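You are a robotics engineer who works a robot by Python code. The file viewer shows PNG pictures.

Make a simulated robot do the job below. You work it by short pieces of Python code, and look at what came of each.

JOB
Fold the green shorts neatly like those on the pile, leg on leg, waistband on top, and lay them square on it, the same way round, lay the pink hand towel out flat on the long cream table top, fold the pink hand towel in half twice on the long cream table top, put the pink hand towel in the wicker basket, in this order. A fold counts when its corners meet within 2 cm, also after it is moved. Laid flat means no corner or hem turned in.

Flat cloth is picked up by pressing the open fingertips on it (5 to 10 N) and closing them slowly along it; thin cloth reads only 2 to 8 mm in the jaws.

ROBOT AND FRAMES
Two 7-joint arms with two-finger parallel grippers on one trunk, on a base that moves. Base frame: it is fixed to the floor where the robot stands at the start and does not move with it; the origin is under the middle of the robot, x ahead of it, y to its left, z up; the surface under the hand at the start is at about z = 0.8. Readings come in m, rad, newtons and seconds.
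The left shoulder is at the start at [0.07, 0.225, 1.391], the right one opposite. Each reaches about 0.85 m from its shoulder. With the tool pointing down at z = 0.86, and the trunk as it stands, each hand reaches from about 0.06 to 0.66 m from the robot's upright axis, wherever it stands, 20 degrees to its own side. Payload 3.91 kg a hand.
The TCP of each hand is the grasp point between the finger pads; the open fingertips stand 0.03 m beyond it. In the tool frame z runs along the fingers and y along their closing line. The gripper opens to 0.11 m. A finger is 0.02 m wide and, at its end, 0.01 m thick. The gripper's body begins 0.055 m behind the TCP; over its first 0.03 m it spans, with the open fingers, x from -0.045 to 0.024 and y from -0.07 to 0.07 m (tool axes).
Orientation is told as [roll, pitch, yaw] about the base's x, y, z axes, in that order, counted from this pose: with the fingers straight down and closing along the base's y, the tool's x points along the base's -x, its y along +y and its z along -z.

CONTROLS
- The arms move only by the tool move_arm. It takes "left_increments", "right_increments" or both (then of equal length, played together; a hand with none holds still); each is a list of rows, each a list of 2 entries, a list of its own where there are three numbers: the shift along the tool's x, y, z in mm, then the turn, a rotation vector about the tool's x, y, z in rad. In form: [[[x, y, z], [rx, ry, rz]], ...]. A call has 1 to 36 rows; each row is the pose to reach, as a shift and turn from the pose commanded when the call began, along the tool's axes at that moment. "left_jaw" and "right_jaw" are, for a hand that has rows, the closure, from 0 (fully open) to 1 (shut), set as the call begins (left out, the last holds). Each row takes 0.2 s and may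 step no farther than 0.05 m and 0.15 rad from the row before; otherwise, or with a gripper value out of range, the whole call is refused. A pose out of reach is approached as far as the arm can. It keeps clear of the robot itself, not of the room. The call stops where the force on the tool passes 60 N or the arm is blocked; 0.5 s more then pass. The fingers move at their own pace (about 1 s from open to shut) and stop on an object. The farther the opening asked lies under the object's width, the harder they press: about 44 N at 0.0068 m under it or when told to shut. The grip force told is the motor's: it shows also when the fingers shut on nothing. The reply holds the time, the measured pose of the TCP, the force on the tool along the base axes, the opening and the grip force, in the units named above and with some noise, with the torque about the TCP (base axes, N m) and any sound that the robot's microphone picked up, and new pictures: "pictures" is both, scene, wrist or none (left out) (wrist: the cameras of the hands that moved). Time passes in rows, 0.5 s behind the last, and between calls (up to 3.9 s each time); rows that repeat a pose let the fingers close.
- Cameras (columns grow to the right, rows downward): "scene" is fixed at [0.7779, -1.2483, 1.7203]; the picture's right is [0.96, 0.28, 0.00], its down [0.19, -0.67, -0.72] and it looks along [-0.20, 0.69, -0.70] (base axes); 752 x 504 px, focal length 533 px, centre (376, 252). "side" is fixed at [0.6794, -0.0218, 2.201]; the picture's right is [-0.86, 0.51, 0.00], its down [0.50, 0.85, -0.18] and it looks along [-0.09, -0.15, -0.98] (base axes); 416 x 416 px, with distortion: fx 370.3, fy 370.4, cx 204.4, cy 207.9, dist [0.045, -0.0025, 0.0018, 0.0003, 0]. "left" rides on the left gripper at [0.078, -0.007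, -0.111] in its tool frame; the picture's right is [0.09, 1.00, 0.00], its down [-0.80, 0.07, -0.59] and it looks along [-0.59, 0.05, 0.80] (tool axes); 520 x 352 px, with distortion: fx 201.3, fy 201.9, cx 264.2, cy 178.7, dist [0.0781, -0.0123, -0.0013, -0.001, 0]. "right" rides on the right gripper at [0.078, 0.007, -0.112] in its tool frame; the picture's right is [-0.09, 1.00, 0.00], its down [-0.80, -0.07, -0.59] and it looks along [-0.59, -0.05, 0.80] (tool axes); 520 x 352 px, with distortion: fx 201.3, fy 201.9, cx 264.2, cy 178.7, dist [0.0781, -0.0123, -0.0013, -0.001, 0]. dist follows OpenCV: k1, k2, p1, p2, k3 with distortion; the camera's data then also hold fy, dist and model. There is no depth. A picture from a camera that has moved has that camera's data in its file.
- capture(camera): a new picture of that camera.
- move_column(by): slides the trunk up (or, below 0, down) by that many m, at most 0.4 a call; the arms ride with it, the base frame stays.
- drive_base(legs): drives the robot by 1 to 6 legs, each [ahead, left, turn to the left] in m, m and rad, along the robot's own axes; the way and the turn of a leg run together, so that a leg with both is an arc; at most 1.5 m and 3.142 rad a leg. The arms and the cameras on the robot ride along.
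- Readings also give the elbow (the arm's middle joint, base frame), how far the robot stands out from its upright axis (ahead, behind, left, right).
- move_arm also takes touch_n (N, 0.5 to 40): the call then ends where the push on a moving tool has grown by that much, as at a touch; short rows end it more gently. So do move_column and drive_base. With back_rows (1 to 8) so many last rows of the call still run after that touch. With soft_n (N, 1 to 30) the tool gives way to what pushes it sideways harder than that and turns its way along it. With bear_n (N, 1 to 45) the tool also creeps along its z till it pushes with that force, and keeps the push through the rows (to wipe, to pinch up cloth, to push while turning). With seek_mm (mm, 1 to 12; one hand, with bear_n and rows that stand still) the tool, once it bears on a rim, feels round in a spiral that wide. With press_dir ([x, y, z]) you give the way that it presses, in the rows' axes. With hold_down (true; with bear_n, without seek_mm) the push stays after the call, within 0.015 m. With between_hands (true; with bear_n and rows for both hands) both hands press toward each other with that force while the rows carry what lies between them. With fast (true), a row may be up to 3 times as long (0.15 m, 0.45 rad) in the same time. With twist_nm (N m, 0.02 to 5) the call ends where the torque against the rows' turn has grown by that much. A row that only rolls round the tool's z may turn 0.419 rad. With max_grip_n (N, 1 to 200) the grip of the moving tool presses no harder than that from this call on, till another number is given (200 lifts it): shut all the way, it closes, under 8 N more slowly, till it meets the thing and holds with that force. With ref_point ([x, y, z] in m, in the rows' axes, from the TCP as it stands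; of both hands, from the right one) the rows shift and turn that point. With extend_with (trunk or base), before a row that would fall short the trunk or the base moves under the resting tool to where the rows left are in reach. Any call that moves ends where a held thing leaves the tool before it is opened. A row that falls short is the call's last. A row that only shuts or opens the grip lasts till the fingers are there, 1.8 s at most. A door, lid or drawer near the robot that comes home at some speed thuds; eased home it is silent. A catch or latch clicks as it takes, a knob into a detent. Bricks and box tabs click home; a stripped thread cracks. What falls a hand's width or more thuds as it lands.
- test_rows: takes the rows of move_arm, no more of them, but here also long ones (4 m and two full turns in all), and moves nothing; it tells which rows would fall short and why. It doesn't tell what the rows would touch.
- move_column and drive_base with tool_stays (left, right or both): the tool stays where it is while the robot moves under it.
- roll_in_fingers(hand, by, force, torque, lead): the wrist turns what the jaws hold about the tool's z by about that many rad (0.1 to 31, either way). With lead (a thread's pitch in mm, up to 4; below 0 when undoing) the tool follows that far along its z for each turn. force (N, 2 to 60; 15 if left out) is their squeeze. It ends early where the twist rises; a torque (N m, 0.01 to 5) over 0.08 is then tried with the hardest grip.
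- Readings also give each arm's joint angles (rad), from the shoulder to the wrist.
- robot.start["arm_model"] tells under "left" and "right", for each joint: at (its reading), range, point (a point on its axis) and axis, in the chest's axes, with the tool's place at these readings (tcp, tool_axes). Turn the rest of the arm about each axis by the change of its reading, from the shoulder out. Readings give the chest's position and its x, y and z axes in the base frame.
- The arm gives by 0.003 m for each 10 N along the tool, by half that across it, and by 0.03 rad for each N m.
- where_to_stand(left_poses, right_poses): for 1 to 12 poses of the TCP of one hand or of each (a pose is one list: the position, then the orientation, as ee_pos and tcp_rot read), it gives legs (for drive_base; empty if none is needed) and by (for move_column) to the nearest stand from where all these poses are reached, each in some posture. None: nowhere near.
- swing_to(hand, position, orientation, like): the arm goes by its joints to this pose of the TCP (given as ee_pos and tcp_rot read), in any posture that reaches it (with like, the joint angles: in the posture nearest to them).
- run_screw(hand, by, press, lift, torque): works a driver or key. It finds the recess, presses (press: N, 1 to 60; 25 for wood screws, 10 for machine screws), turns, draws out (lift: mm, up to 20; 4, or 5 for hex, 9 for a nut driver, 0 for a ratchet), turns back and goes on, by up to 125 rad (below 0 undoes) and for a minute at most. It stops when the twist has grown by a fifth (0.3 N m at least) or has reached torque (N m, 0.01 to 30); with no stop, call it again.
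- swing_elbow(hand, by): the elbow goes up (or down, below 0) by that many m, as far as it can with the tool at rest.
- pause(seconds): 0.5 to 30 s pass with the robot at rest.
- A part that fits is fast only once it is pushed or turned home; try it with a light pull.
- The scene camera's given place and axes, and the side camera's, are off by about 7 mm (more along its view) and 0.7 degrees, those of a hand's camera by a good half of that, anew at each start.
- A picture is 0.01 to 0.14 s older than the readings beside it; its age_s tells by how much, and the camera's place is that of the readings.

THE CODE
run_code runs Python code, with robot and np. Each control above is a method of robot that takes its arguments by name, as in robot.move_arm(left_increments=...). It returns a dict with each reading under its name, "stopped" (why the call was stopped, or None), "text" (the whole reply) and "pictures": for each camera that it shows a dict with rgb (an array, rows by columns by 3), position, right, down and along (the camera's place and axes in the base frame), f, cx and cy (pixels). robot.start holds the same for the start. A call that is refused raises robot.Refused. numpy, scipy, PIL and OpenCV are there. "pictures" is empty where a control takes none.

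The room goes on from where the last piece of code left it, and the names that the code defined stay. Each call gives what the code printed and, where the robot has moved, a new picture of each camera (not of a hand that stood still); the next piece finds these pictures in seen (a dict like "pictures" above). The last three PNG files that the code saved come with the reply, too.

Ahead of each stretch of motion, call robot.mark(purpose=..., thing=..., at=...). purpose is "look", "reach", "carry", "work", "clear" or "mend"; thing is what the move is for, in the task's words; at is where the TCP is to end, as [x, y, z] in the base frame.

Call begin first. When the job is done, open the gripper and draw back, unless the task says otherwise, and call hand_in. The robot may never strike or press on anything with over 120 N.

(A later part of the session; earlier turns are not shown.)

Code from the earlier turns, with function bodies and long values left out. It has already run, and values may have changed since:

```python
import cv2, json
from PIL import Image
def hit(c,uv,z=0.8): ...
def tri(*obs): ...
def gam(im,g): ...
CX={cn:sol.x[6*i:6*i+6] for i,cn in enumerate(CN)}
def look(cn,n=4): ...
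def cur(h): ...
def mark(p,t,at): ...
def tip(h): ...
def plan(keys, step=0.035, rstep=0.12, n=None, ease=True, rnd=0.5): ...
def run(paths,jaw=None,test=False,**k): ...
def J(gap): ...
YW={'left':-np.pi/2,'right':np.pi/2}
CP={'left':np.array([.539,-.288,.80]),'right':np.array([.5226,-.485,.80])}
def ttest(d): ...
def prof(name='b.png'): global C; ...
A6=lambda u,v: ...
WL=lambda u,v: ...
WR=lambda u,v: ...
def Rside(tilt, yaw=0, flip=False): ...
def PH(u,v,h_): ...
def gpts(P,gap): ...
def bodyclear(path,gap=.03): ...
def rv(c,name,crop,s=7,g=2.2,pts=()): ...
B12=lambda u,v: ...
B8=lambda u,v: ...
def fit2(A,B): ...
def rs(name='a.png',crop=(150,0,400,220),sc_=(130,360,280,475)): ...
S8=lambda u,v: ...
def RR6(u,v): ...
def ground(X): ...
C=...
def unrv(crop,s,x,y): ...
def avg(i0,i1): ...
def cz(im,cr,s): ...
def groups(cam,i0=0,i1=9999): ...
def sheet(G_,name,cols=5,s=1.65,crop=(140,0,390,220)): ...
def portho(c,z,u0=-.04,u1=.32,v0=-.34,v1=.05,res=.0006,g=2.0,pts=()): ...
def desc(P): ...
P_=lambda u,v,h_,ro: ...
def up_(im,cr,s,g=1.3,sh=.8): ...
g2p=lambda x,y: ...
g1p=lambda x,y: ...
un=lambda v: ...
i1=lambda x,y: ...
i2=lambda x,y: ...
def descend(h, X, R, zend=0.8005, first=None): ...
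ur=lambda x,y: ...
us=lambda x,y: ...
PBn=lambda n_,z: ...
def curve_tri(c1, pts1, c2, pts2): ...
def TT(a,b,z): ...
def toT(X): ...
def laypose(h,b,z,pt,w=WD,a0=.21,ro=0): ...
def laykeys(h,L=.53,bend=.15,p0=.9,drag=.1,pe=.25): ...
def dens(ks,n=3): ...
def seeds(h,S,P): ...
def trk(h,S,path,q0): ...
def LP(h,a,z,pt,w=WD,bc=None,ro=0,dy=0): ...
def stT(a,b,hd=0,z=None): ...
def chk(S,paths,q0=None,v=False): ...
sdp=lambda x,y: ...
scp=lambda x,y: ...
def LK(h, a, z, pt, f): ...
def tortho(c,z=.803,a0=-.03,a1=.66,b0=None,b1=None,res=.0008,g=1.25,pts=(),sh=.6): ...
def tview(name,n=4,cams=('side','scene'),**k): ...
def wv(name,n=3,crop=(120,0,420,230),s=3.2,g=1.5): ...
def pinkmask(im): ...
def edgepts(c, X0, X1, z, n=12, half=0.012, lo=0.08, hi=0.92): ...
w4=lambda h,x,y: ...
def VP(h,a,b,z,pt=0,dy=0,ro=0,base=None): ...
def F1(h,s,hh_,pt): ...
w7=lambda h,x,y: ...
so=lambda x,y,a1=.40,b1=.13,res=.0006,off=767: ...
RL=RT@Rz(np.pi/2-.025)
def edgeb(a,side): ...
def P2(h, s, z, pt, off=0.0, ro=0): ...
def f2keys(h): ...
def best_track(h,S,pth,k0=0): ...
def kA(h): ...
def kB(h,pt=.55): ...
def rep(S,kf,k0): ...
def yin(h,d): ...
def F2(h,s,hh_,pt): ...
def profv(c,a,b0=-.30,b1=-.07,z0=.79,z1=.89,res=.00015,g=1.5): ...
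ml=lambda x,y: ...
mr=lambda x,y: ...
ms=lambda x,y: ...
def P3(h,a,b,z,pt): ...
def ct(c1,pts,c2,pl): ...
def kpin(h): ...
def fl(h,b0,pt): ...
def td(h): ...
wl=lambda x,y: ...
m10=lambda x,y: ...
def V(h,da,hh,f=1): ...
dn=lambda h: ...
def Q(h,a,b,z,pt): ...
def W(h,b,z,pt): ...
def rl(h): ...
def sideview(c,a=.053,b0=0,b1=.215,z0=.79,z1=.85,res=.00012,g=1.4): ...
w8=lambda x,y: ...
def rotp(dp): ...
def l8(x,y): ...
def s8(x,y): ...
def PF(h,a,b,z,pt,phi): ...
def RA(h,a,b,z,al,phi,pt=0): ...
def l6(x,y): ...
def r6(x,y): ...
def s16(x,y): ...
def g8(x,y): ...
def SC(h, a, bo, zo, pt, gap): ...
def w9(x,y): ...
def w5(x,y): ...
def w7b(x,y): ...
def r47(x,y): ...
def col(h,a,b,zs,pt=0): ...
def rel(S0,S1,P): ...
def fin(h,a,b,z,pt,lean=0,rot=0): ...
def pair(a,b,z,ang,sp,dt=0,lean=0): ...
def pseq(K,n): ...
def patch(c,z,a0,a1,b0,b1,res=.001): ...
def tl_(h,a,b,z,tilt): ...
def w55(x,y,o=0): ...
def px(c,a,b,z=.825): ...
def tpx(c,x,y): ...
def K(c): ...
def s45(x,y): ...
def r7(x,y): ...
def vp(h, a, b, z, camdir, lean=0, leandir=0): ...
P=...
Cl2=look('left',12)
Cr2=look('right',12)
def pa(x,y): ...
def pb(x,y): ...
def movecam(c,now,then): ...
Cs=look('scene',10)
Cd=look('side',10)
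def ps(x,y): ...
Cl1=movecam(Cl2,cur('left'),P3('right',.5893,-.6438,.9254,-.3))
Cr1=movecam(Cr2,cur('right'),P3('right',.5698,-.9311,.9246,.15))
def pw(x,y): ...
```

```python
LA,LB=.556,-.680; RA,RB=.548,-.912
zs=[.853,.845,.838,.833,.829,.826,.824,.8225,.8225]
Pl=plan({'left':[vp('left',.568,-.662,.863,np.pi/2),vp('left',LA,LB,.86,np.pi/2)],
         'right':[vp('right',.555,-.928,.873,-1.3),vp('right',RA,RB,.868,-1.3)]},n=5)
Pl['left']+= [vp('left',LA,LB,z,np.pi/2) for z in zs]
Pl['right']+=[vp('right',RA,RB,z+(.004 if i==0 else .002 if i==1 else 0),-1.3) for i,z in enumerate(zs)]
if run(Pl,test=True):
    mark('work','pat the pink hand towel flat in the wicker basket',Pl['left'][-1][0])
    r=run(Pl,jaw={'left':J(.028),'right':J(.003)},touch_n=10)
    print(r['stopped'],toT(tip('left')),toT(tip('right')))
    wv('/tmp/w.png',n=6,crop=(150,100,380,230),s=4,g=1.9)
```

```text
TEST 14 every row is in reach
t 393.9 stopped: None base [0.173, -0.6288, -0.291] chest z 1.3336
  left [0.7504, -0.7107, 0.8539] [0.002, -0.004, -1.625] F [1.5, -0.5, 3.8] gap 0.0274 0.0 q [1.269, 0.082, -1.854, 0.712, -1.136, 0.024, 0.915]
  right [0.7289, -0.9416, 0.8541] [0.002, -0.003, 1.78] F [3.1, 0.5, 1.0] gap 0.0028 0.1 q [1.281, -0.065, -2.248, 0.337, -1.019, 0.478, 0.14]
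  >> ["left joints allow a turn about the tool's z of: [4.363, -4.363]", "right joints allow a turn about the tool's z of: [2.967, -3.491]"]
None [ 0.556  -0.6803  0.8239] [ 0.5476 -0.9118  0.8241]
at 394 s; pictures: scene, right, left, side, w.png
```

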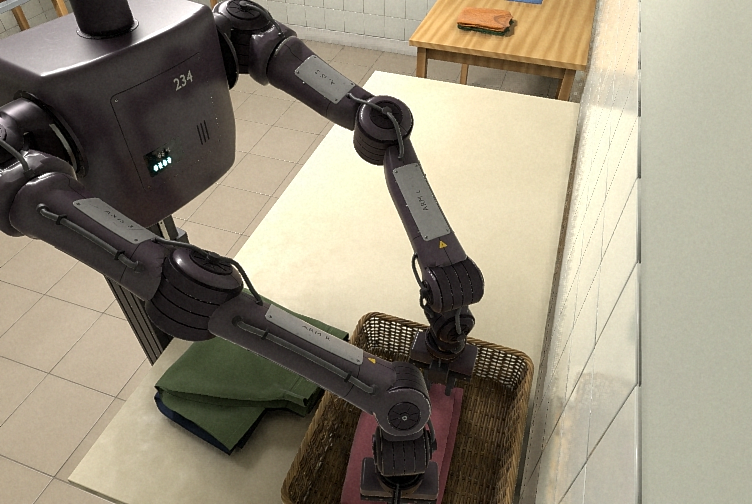

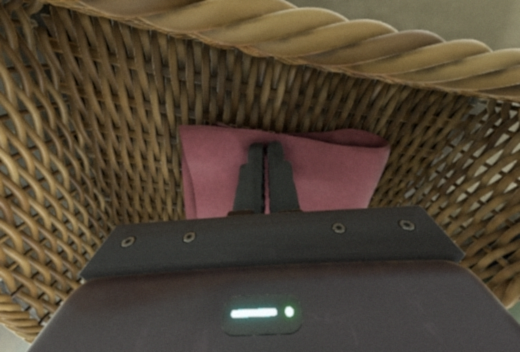

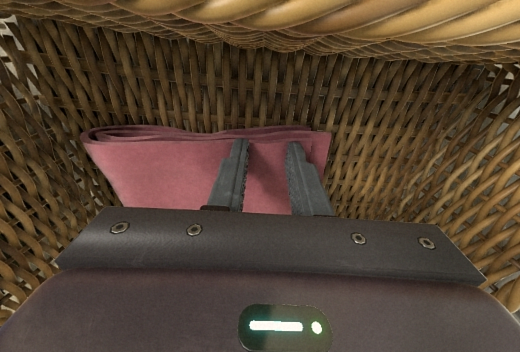

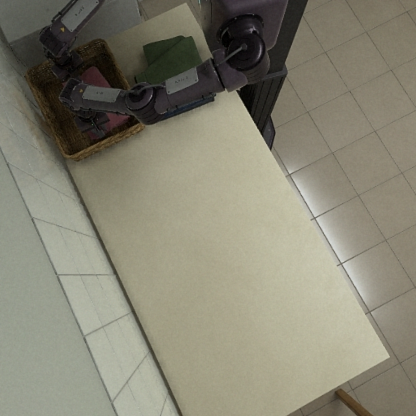

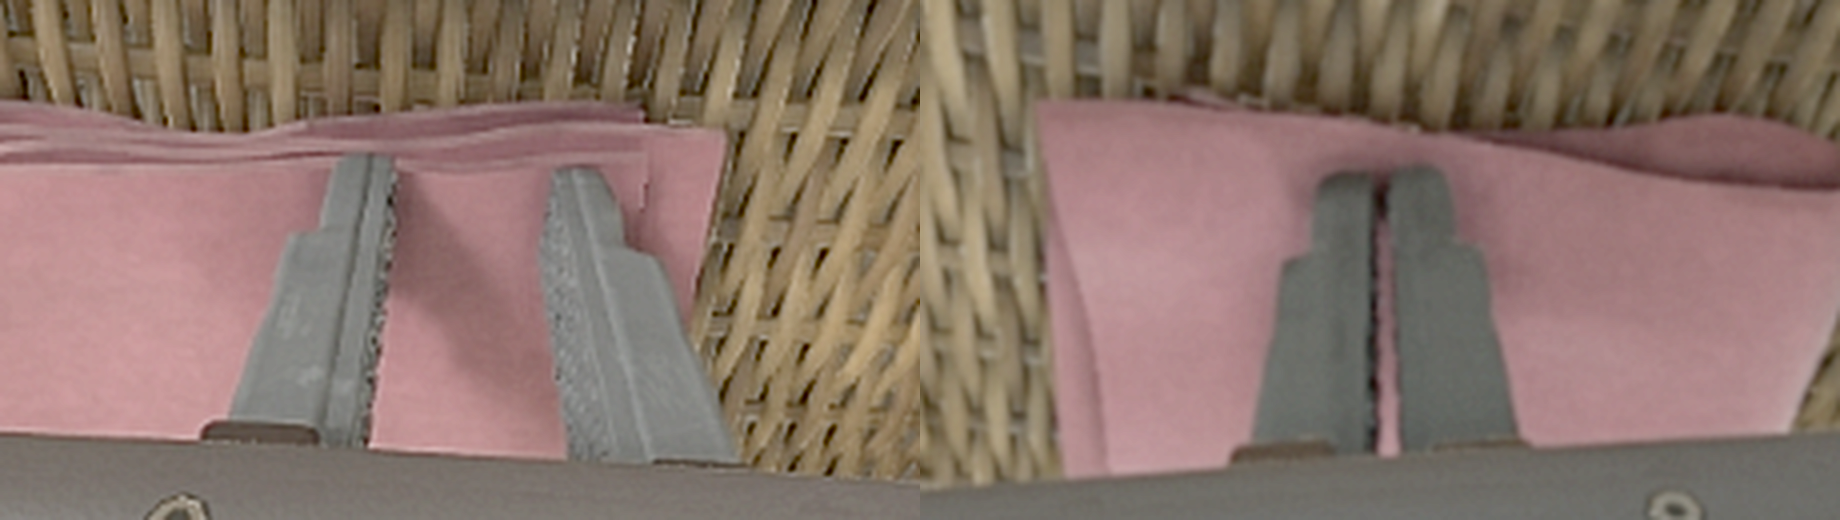

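```python
Cl3,Cr3=C['left'],C['right']
P=plan({'left':[vp('left',LA,LB,.838,np.pi/2),vp('left',.578,-.655,.858,np.pi/2)],
        'right':[vp('right',RA,RB,.84,-1.3),vp('right',.555,-.935,.866,-1.3)]},step=.014)
if run(P,test=True):
    mark('clear','pink hand towel in the wicker basket',P['left'][-1][0])
    r=run(P)
    print(r['stopped'],toT(tip('left')),toT(tip('right')))
    Cl4=look('left',12);Cr4=look('right',12);Cs4=look('scene',10)
    Image.fromarray(up_(Cl4['rgb'],(85,110,325,200),7,2.0,.6)).save('/tmp/a.png')
    Image.fromarray(up_(Cr4['rgb'],(175,110,385,210),8,2.0,.6)).save('/tmp/b.png')
    Image.fromarray(up_(Cs4['rgb'],(400,365,490,425),12,1.6,.6)).save('/tmp/c.png')
```

```text
TEST 6 every row is in reach
t 396.3 stopped: None base [0.173, -0.6288, -0.291] chest z 1.3338
  left [0.7737, -0.6861, 0.8862] [-0.005, 0.0, -1.632] F [0.8, -2.1, 0.6] gap 0.0276 0.0 q [1.351, 0.154, -1.883, 0.775, -1.171, 0.086, 0.902]
  right [0.7357, -0.965, 0.8943] [-0.003, 0.003, 1.789] F [1.1, -1.5, -1.8] gap 0.0028 0.1 q [1.382, 0.038, -2.15, 0.469, -1.094, 0.405, 0.082]
  >> ["left joints allow a turn about the tool's z of: [4.363, -2.443]", "right joints allow a turn about the tool's z of: [3.142, -3.491]"]
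None [ 0.5777 -0.6542  0.8562] [ 0.5559 -0.9349  0.8643]
at 396 s; pictures: scene, right, left, side, a.png, b.png, c.png
```

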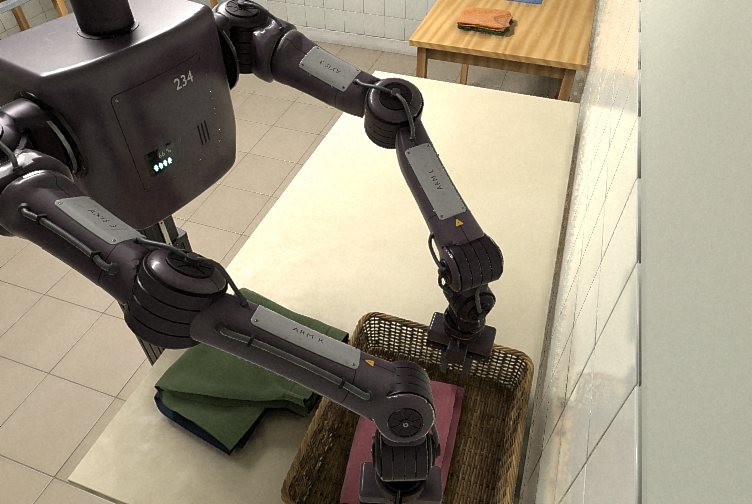

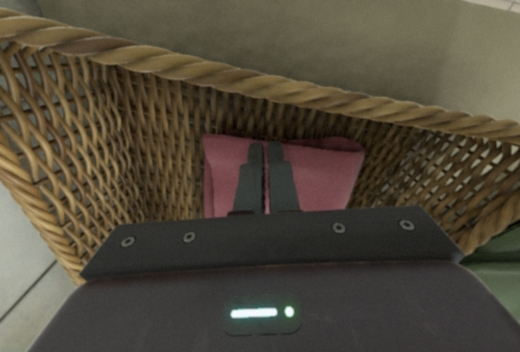

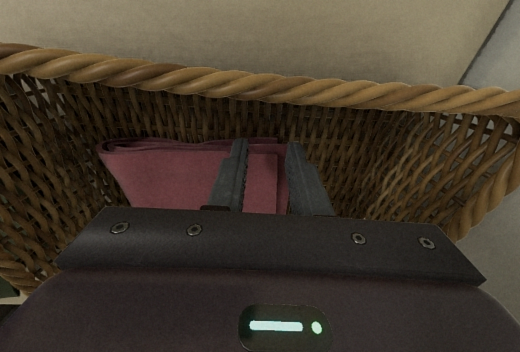

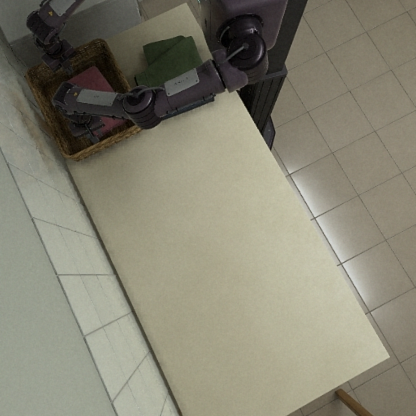

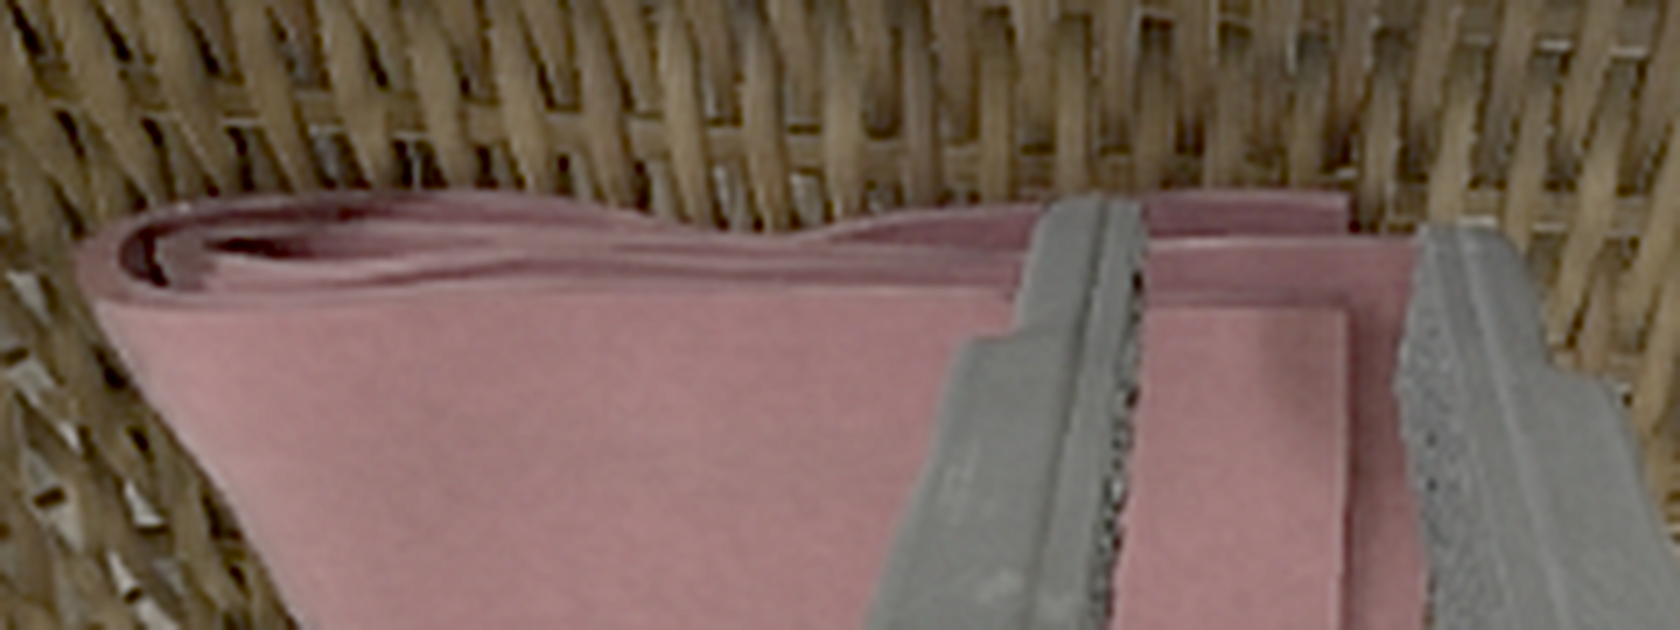

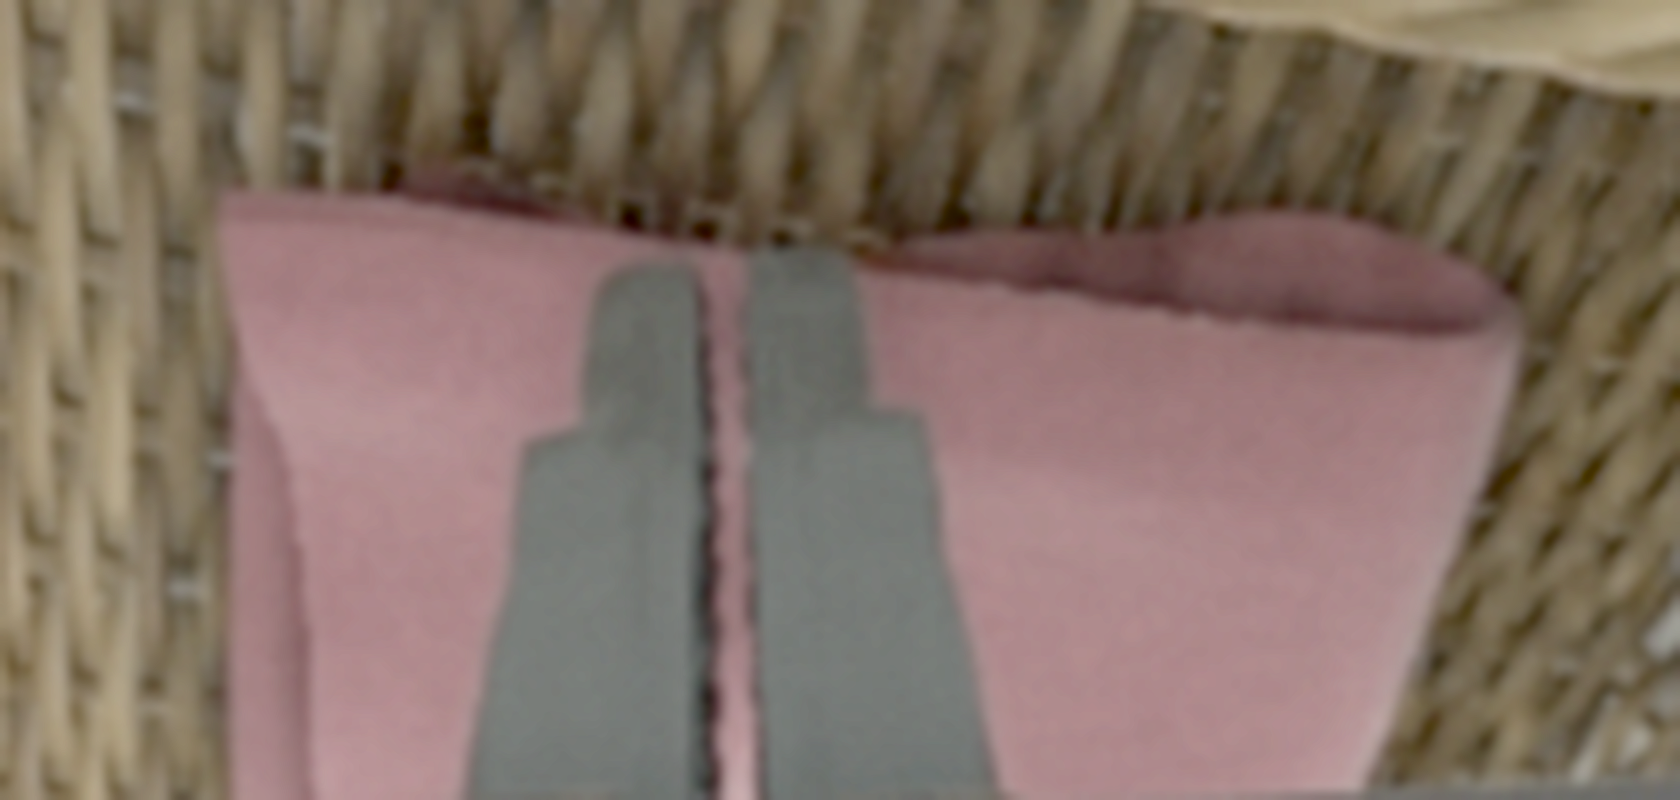

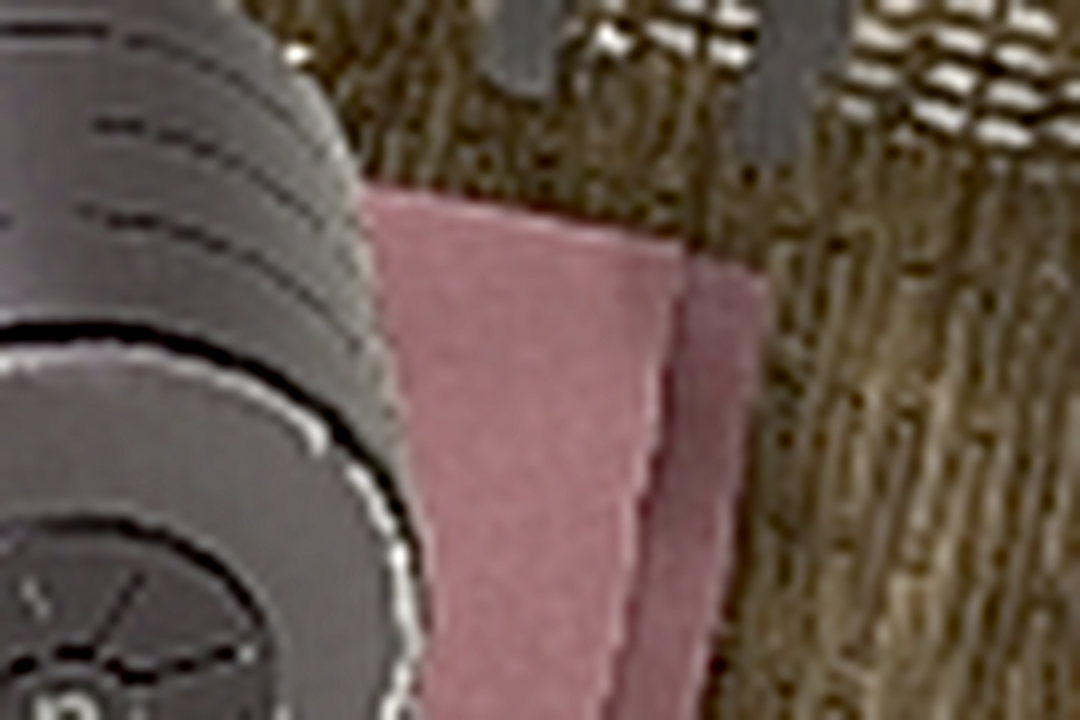

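```python
def an(im,cr,sx,sy,g=1.8,sh=.7):
    t=cv2.resize(gam(im,g)[cr[1]:cr[3],cr[0]:cr[2]],None,fx=sx,fy=sy,interpolation=cv2.INTER_LANCZOS4)
    t=cv2.addWeighted(t,1+sh,cv2.GaussianBlur(t,(0,0),sigmaX=sx*1.2,sigmaY=sy*1.2),-sh,0)
    return t
Image.fromarray(an(Cl3['rgb'],(75,118,345,152),6,20,1.3)).save('/tmp/a.png')
Image.fromarray(an(Cl4['rgb'],(90,130,300,164),7.5,20,2.0)).save('/tmp/b.png')
Image.fromarray(np.hstack([up_(Cr3['rgb'],(168,112,258,222),8,1.9,.8),up_(Cr4['rgb'],(185,112,275,222),8,1.9,.8)])).save('/tmp/c.png')
def pa4(x,y): return np.array([85+x/7-.5,110+y/7-.5])
def pb4(x,y): return np.array([175+x/8-.5,110+y/8-.5])
X,e=tri((Cl4,pa4(1347,307)),(Cs4,ps(688,245)));print('D',toT(X),e)
print('C',[toT(hit(Cl4,pa4(1349,193),z)) for z in(.812,.816)])
for n_,uv in dict(top=pb4(219,192),l0=pb4(395,192),l1=pb4(435,163),l2=pb4(580,218),cross=pb4(238,345),sel=pb4(230,780),Dsel=pb4(315,780)).items():
    print(n_,[np.round(toT(hit(Cr4,uv,z)),4) for z in (.812,.82,.83)])
```

```text
D [ 0.5875 -0.6657  0.8377] [array([0.1, 0. ]), array([-0.1, -0. ])]
C [array([ 0.5885, -0.6625,  0.812 ]), array([ 0.5881, -0.6607,  0.816 ])]
top [array([ 0.6174, -0.9168,  0.812 ]), array([ 0.6154, -0.9208,  0.82  ]), array([ 0.6131, -0.9257,  0.83  ])]
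l0 [array([ 0.5961, -0.9211,  0.812 ]), array([ 0.5951, -0.9249,  0.82  ]), array([ 0.5938, -0.9296,  0.83  ])]
l1 [array([ 0.5915, -0.9258,  0.812 ]), array([ 0.5907, -0.9294,  0.82  ]), array([ 0.5897, -0.9339,  0.83  ])]
l2 [array([ 0.5731, -0.9221,  0.812 ]), array([ 0.573 , -0.9258,  0.82  ]), array([ 0.573 , -0.9305,  0.83  ])]
cross [array([ 0.6149, -0.8955,  0.812 ]), array([ 0.6131, -0.9003,  0.82  ]), array([ 0.6108, -0.9065,  0.83  ])]
sel [array([ 0.615 , -0.8145,  0.812 ]), array([ 0.6132, -0.8228,  0.82  ]), array([ 0.6109, -0.8332,  0.83  ])]
Dsel [array([ 0.6017, -0.817 ,  0.812 ]), array([ 0.6004, -0.8252,  0.82  ]), array([ 0.5989, -0.8354,  0.83  ])]
at 396 s; pictures: a.png, b.png, c.png
```

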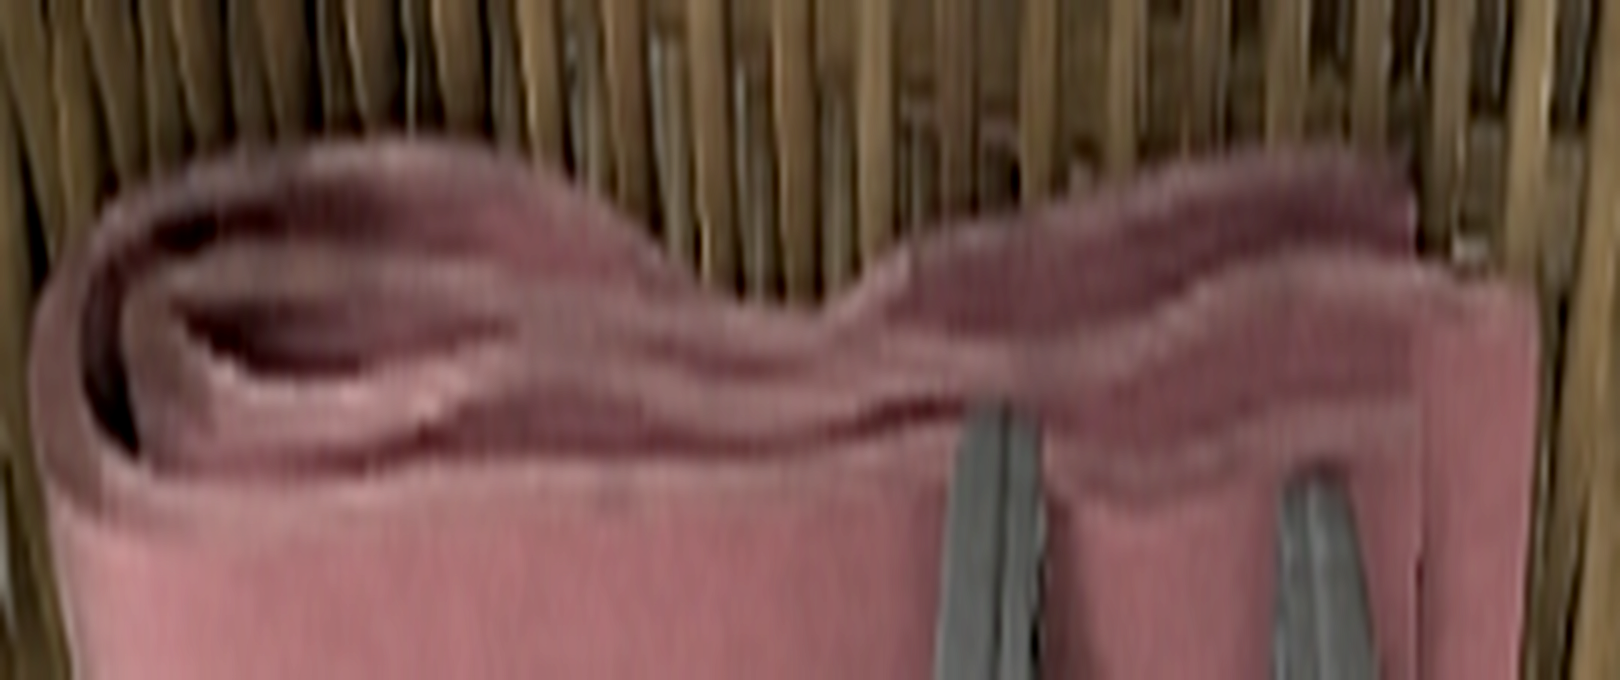

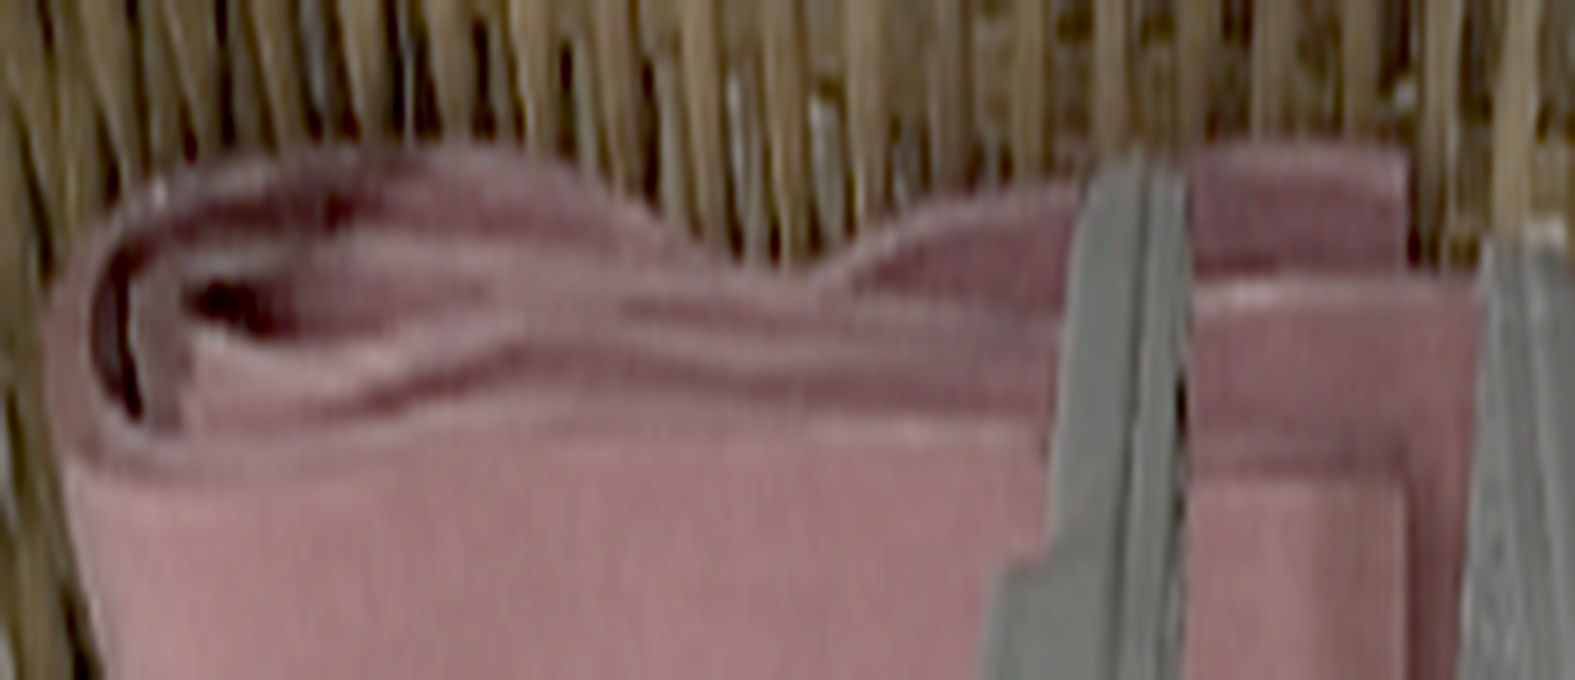

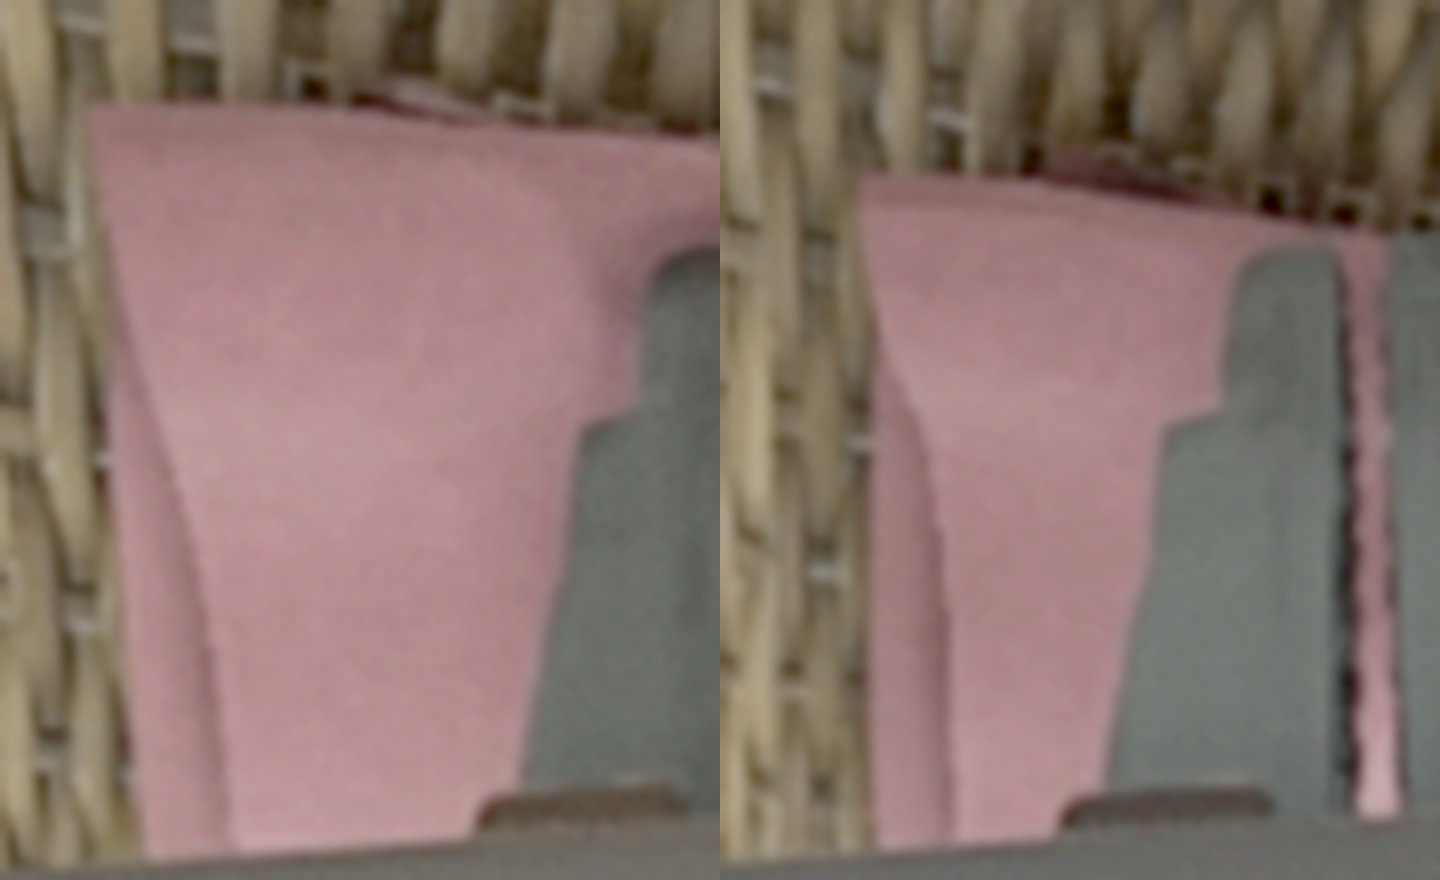

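```python
for cd in(-np.pi/2,-1.4):
  for ln in(0,.1,.18,.25):
    print(round(cd,2),ln,ttest({'right':[vp('right',.60,-.93,.866,cd,ln),vp('right',.637,-.922,.85,cd,ln),vp('right',.637,-.92,.816,cd,ln),vp('right',.607,-.92,.816,cd,ln)]})[:420])
for n_,uv in dict(cre=pb4(1522,320),t1=pb4(900,268),t2=pb4(1200,315),t3=pb4(1420,335),l5=pb4(900,245),l7=pb4(1300,208)).items():
    print(n_,[np.round(toT(hit(Cr4,uv,z)),4) for z in (.812,.82,.83,.84)])
# rim of the basket near that corner
Image.fromarray(np.hstack([tortho(Cr4,z=.892,a0=.50,a1=.76,b0=-1.03,b1=-.84,res=.0004,g=1.5),tortho(look('side',6),z=.892,a0=.50,a1=.76,b0=-1.03,b1=-.84,res=.0004,g=1.5)])).save('/tmp/a.png')
```

```text
-1.57 0 right hand would fall short: row 1, 2, 3, 4 (row 1: joint 3 at its end (1 is at the shoulder); short by 0.026 m and 0.157 rad; the last pose is in reach with the trunk moved by -0.1 m; with extend_with the robot looks for a place from which the rows are in reach)
-1.57 0.1 right hand would fall short: row 2, 3, 4 (row 2: joint 3 at its end (1 is at the shoulder); short by 0.039 m and 0.0 rad; the last pose is in reach with the trunk moved by -0.15 m; with extend_with the robot looks for a place from which the rows are in reach)
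-1.57 0.18 right hand would fall short: row 2, 3, 4 (row 2: joint 3 at its end (1 is at the shoulder); short by 0.018 m and 0.0 rad; another posture of the arm reaches the last pose; with extend_with the robot looks for a place from which the rows are in reach)
-1.57 0.25 right hand would fall short: row 3 (row 3: joint 3 at its end (1 is at the shoulder); short by 0.035 m and 0.0 rad; another posture of the arm reaches the last pose; with extend_with the robot looks for a place from which the rows are in reach)
-1.4 0 right hand would fall short: row 1, 2, 3, 4 (row 1: joint 3 at its end (1 is at the shoulder); short by 0.026 m and 0.07 rad; the last pose is in reach with the trunk moved by -0.1 m; with extend_with the robot looks for a place from which the rows are in reach)
-1.4 0.1 right hand would fall short: row 2, 3, 4 (row 2: joint 3 at its end (1 is at the shoulder); short by 0.039 m and 0.0 rad; the last pose is in reach with the trunk moved by -0.15 m; with extend_with the robot looks for a place from which the rows are in reach)
-1.4 0.18 right hand would fall short: row 2, 3, 4 (row 2: joint 3 at its end (1 is at the shoulder); short by 0.018 m and 0.0 rad; another posture of the arm reaches the last pose; with extend_with the robot looks for a place from which the rows are in reach)
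-1.4 0.25 right hand would fall short: row 3 (row 3: the arm is stretched; short by 0.006 m and 0.0 rad; another posture of the arm reaches the last pose; with extend_with the robot looks for a place from which the rows are in reach)
cre [array([ 0.4507, -0.9303,  0.812 ]), array([ 0.4559, -0.9337,  0.82  ]), array([ 0.4623, -0.9379,  0.83  ]), array([ 0.4687, -0.9422,  0.84  ])]
t1 [array([ 0.5317, -0.923 ,  0.812 ]), array([ 0.5334, -0.9267,  0.82  ]), array([ 0.5355, -0.9314,  0.83  ]), array([ 0.5376, -0.936 ,  0.84  ])]
t2 [array([ 0.4915, -0.9236,  0.812 ]), array([ 0.4949, -0.9273,  0.82  ]), array([ 0.4992, -0.9319,  0.83  ]), array([ 0.5034, -0.9365,  0.84  ])]
t3 [array([ 0.4625, -0.9259,  0.812 ]), array([ 0.4671, -0.9295,  0.82  ]), array([ 0.4729, -0.934 ,  0.83  ]), array([ 0.4787, -0.9385,  0.84  ])]
l5 [array([ 0.5325, -0.9261,  0.812 ]), array([ 0.5342, -0.9297,  0.82  ]), array([ 0.5362, -0.9342,  0.83  ]), array([ 0.5383, -0.9387,  0.84  ])]
l7 [array([ 0.4848, -0.9399,  0.812 ]), array([ 0.4885, -0.9429,  0.82  ]), array([ 0.4931, -0.9467,  0.83  ]), array([ 0.4977, -0.9504,  0.84  ])]
at 396 s; pictures: scene, side, a.png
```

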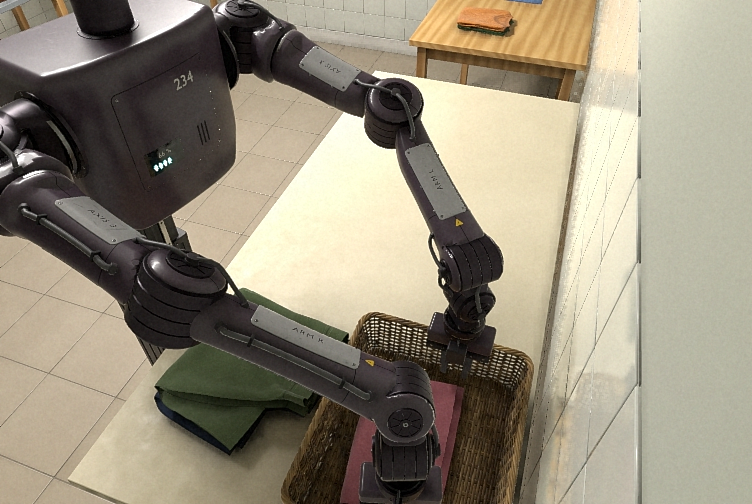

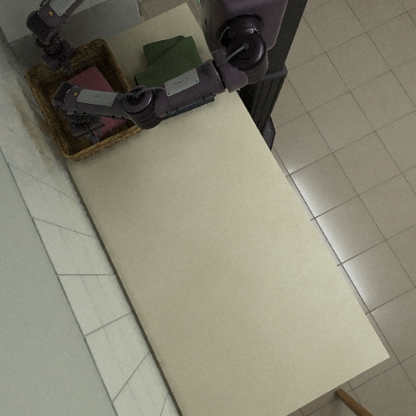

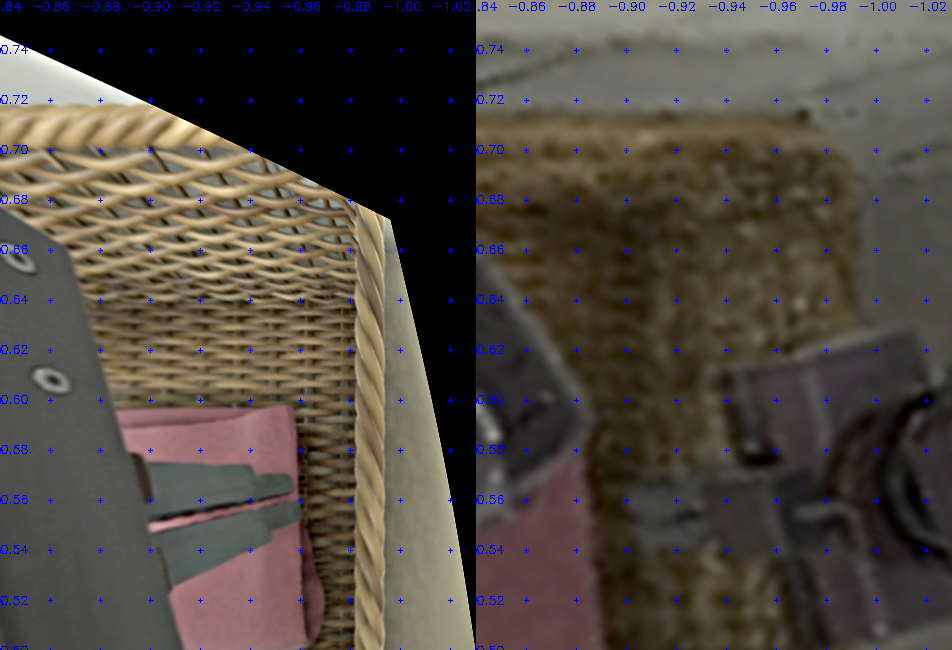

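```python
def nud(cd,ln,a0=.634):
    return plan({'right':[vp('right',.60,-.93,.866,cd,ln*.75),vp('right',a0,-.922,.845,cd,ln),vp('right',a0,-.92,.817,cd,ln),vp('right',.607,-.92,.817,cd,ln)]},step=.015)
for cd in(-np.pi/2,-1.45,-1.3):
  for ln in(.25,.3,.35):
    print(round(cd,2),ln,end=' ');run(nud(cd,ln),test=True)
```

```text
-1.57 0.25 TEST 12 every row is in reach
-1.57 0.3 TEST 12 every row is in reach
-1.57 0.35 TEST 12 every row is in reach
-1.45 0.25 TEST 11 every row is in reach
-1.45 0.3 TEST 11 every row is in reach
-1.45 0.35 TEST 11 every row is in reach
-1.3 0.25 TEST 11 right hand would fall short: row 7, 8 (row 7: joint 3 at its end (1 is at the shoulder); short by 0.007 m and 0.0 rad; another posture of the arm reaches the last pose; with extend_with the robot looks for a place from which the rows are in reach)
-1.3 0.3 TEST 11 every row is in reach
-1.3 0.35 TEST 11 every row is in reach
at 396 s; pictures: scene, side
```

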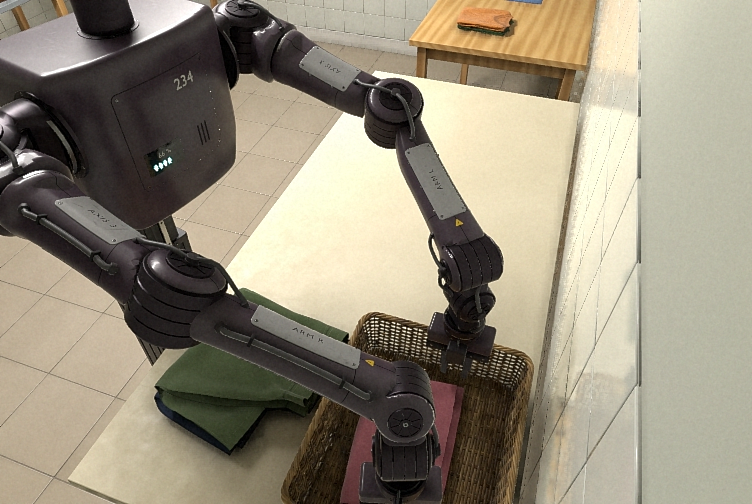

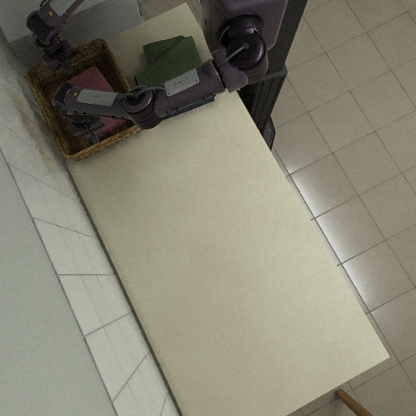

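```python
CD=-np.pi/2;LN=.25
Pr=plan({'right':[vp('right',.605,-.932,.864,CD,LN*.8),vp('right',.637,-.926,.848,CD,LN),vp('right',.637,-.922,.8185,CD,LN)]},n=12)['right']
Pl=[vp('left',.578,-.655,.857,np.pi/2),vp('left',.581,-.659,.857,np.pi/2),vp('left',.586,-.665,.856,np.pi/2),vp('left',.589,-.669,.852,np.pi/2)]+[vp('left',.589,-.670,z,np.pi/2) for z in(.845,.838,.832,.828,.825,.823,.8215,.8215)]
P={'left':Pl,'right':Pr}
if run(P,test=True):
    mark('mend','corners of the pink hand towel in the wicker basket',Pr[-1][0])
    r=run(P,jaw={'left':J(.003)},touch_n=12)
    print(r['stopped'],toT(tip('left')),toT(tip('right')))
    Cl5=look('left',8);Cr5=look('right',12)
    Image.fromarray(up_(Cr5['rgb'],(215,105,425,210),8,1.9,.6)).save('/tmp/a.png')
    Image.fromarray(up_(Cl5['rgb'],(80,105,320,210),6,1.6,.6)).save('/tmp/b.png')
```

```text
TEST 12 right hand would fall short: row 10, 11, 12 (row 10: joint 3 at its end (1 is at the shoulder); short by 0.009 m and 0.0 rad; the last pose is in reach with the trunk moved by -0.15 m; with extend_with the robot looks for a place from which the rows are in reach)
at 396 s; pictures: scene, side
```

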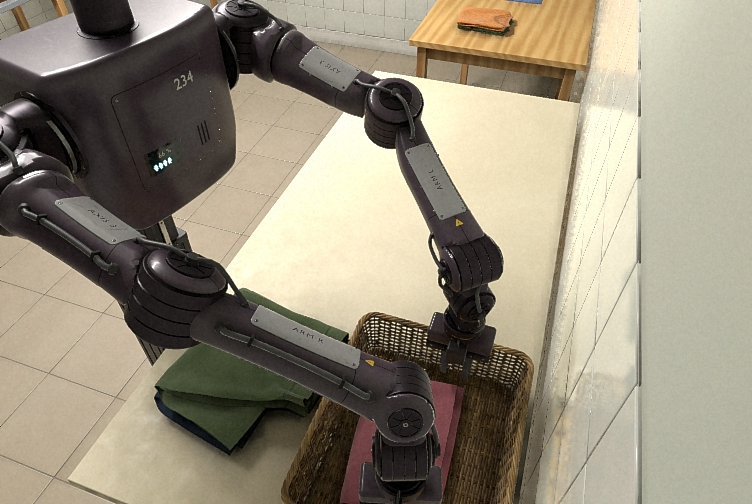

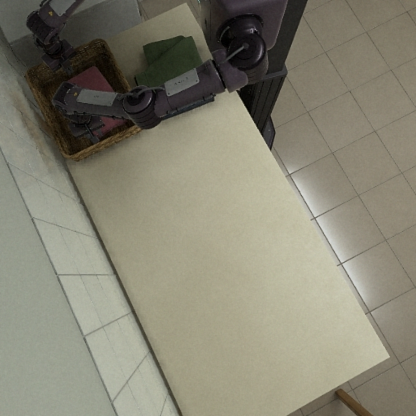

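```python
LN=.32
Pr=plan({'right':[vp('right',.605,-.932,.864,CD,LN*.8),vp('right',.637,-.926,.848,CD,LN),vp('right',.637,-.922,.8195,CD,LN)]},n=12)['right']
P={'left':Pl,'right':Pr}
if run(P,test=True):
    mark('mend','corners of the pink hand towel in the wicker basket',Pr[-1][0])
    r=run(P,jaw={'left':J(.003)},touch_n=12)
    print(r['stopped'],toT(tip('left')),toT(tip('right')))
    Cl5=look('left',8);Cr5=look('right',12)
    Image.fromarray(up_(Cr5['rgb'],(215,105,425,210),8,1.9,.6)).save('/tmp/a.png')
    Image.fromarray(up_(Cl5['rgb'],(80,105,320,210),6,1.6,.6)).save('/tmp/b.png')
```

```text
TEST 12 every row is in reach
t 401.0 stopped: None base [0.173, -0.6288, -0.291] chest z 1.3336
  left [0.7862, -0.705, 0.8521] [0.002, 0.004, -1.623] F [0.4, -1.2, 2.2] gap 0.0031 0.0 q [1.258, -0.101, -2.065, 0.337, -1.101, 0.298, 0.829]
  right [0.8084, -0.9566, 0.8465] [-0.316, 0.0, 1.51] F [1.4, -1.8, 1.1] gap 0.0028 0.1 q [1.187, -0.124, -2.545, 0.157, -0.536, 0.545, 0.733]
  >> ["left joints allow a turn about the tool's z of: [4.189, -2.269]", "right joints allow a turn about the tool's z of: [2.269, -3.665]"]
None [ 0.5914 -0.6723  0.8221] [ 0.6372 -0.9224  0.818 ]
at 401 s; pictures: scene, right, left, side, a.png, b.png
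```

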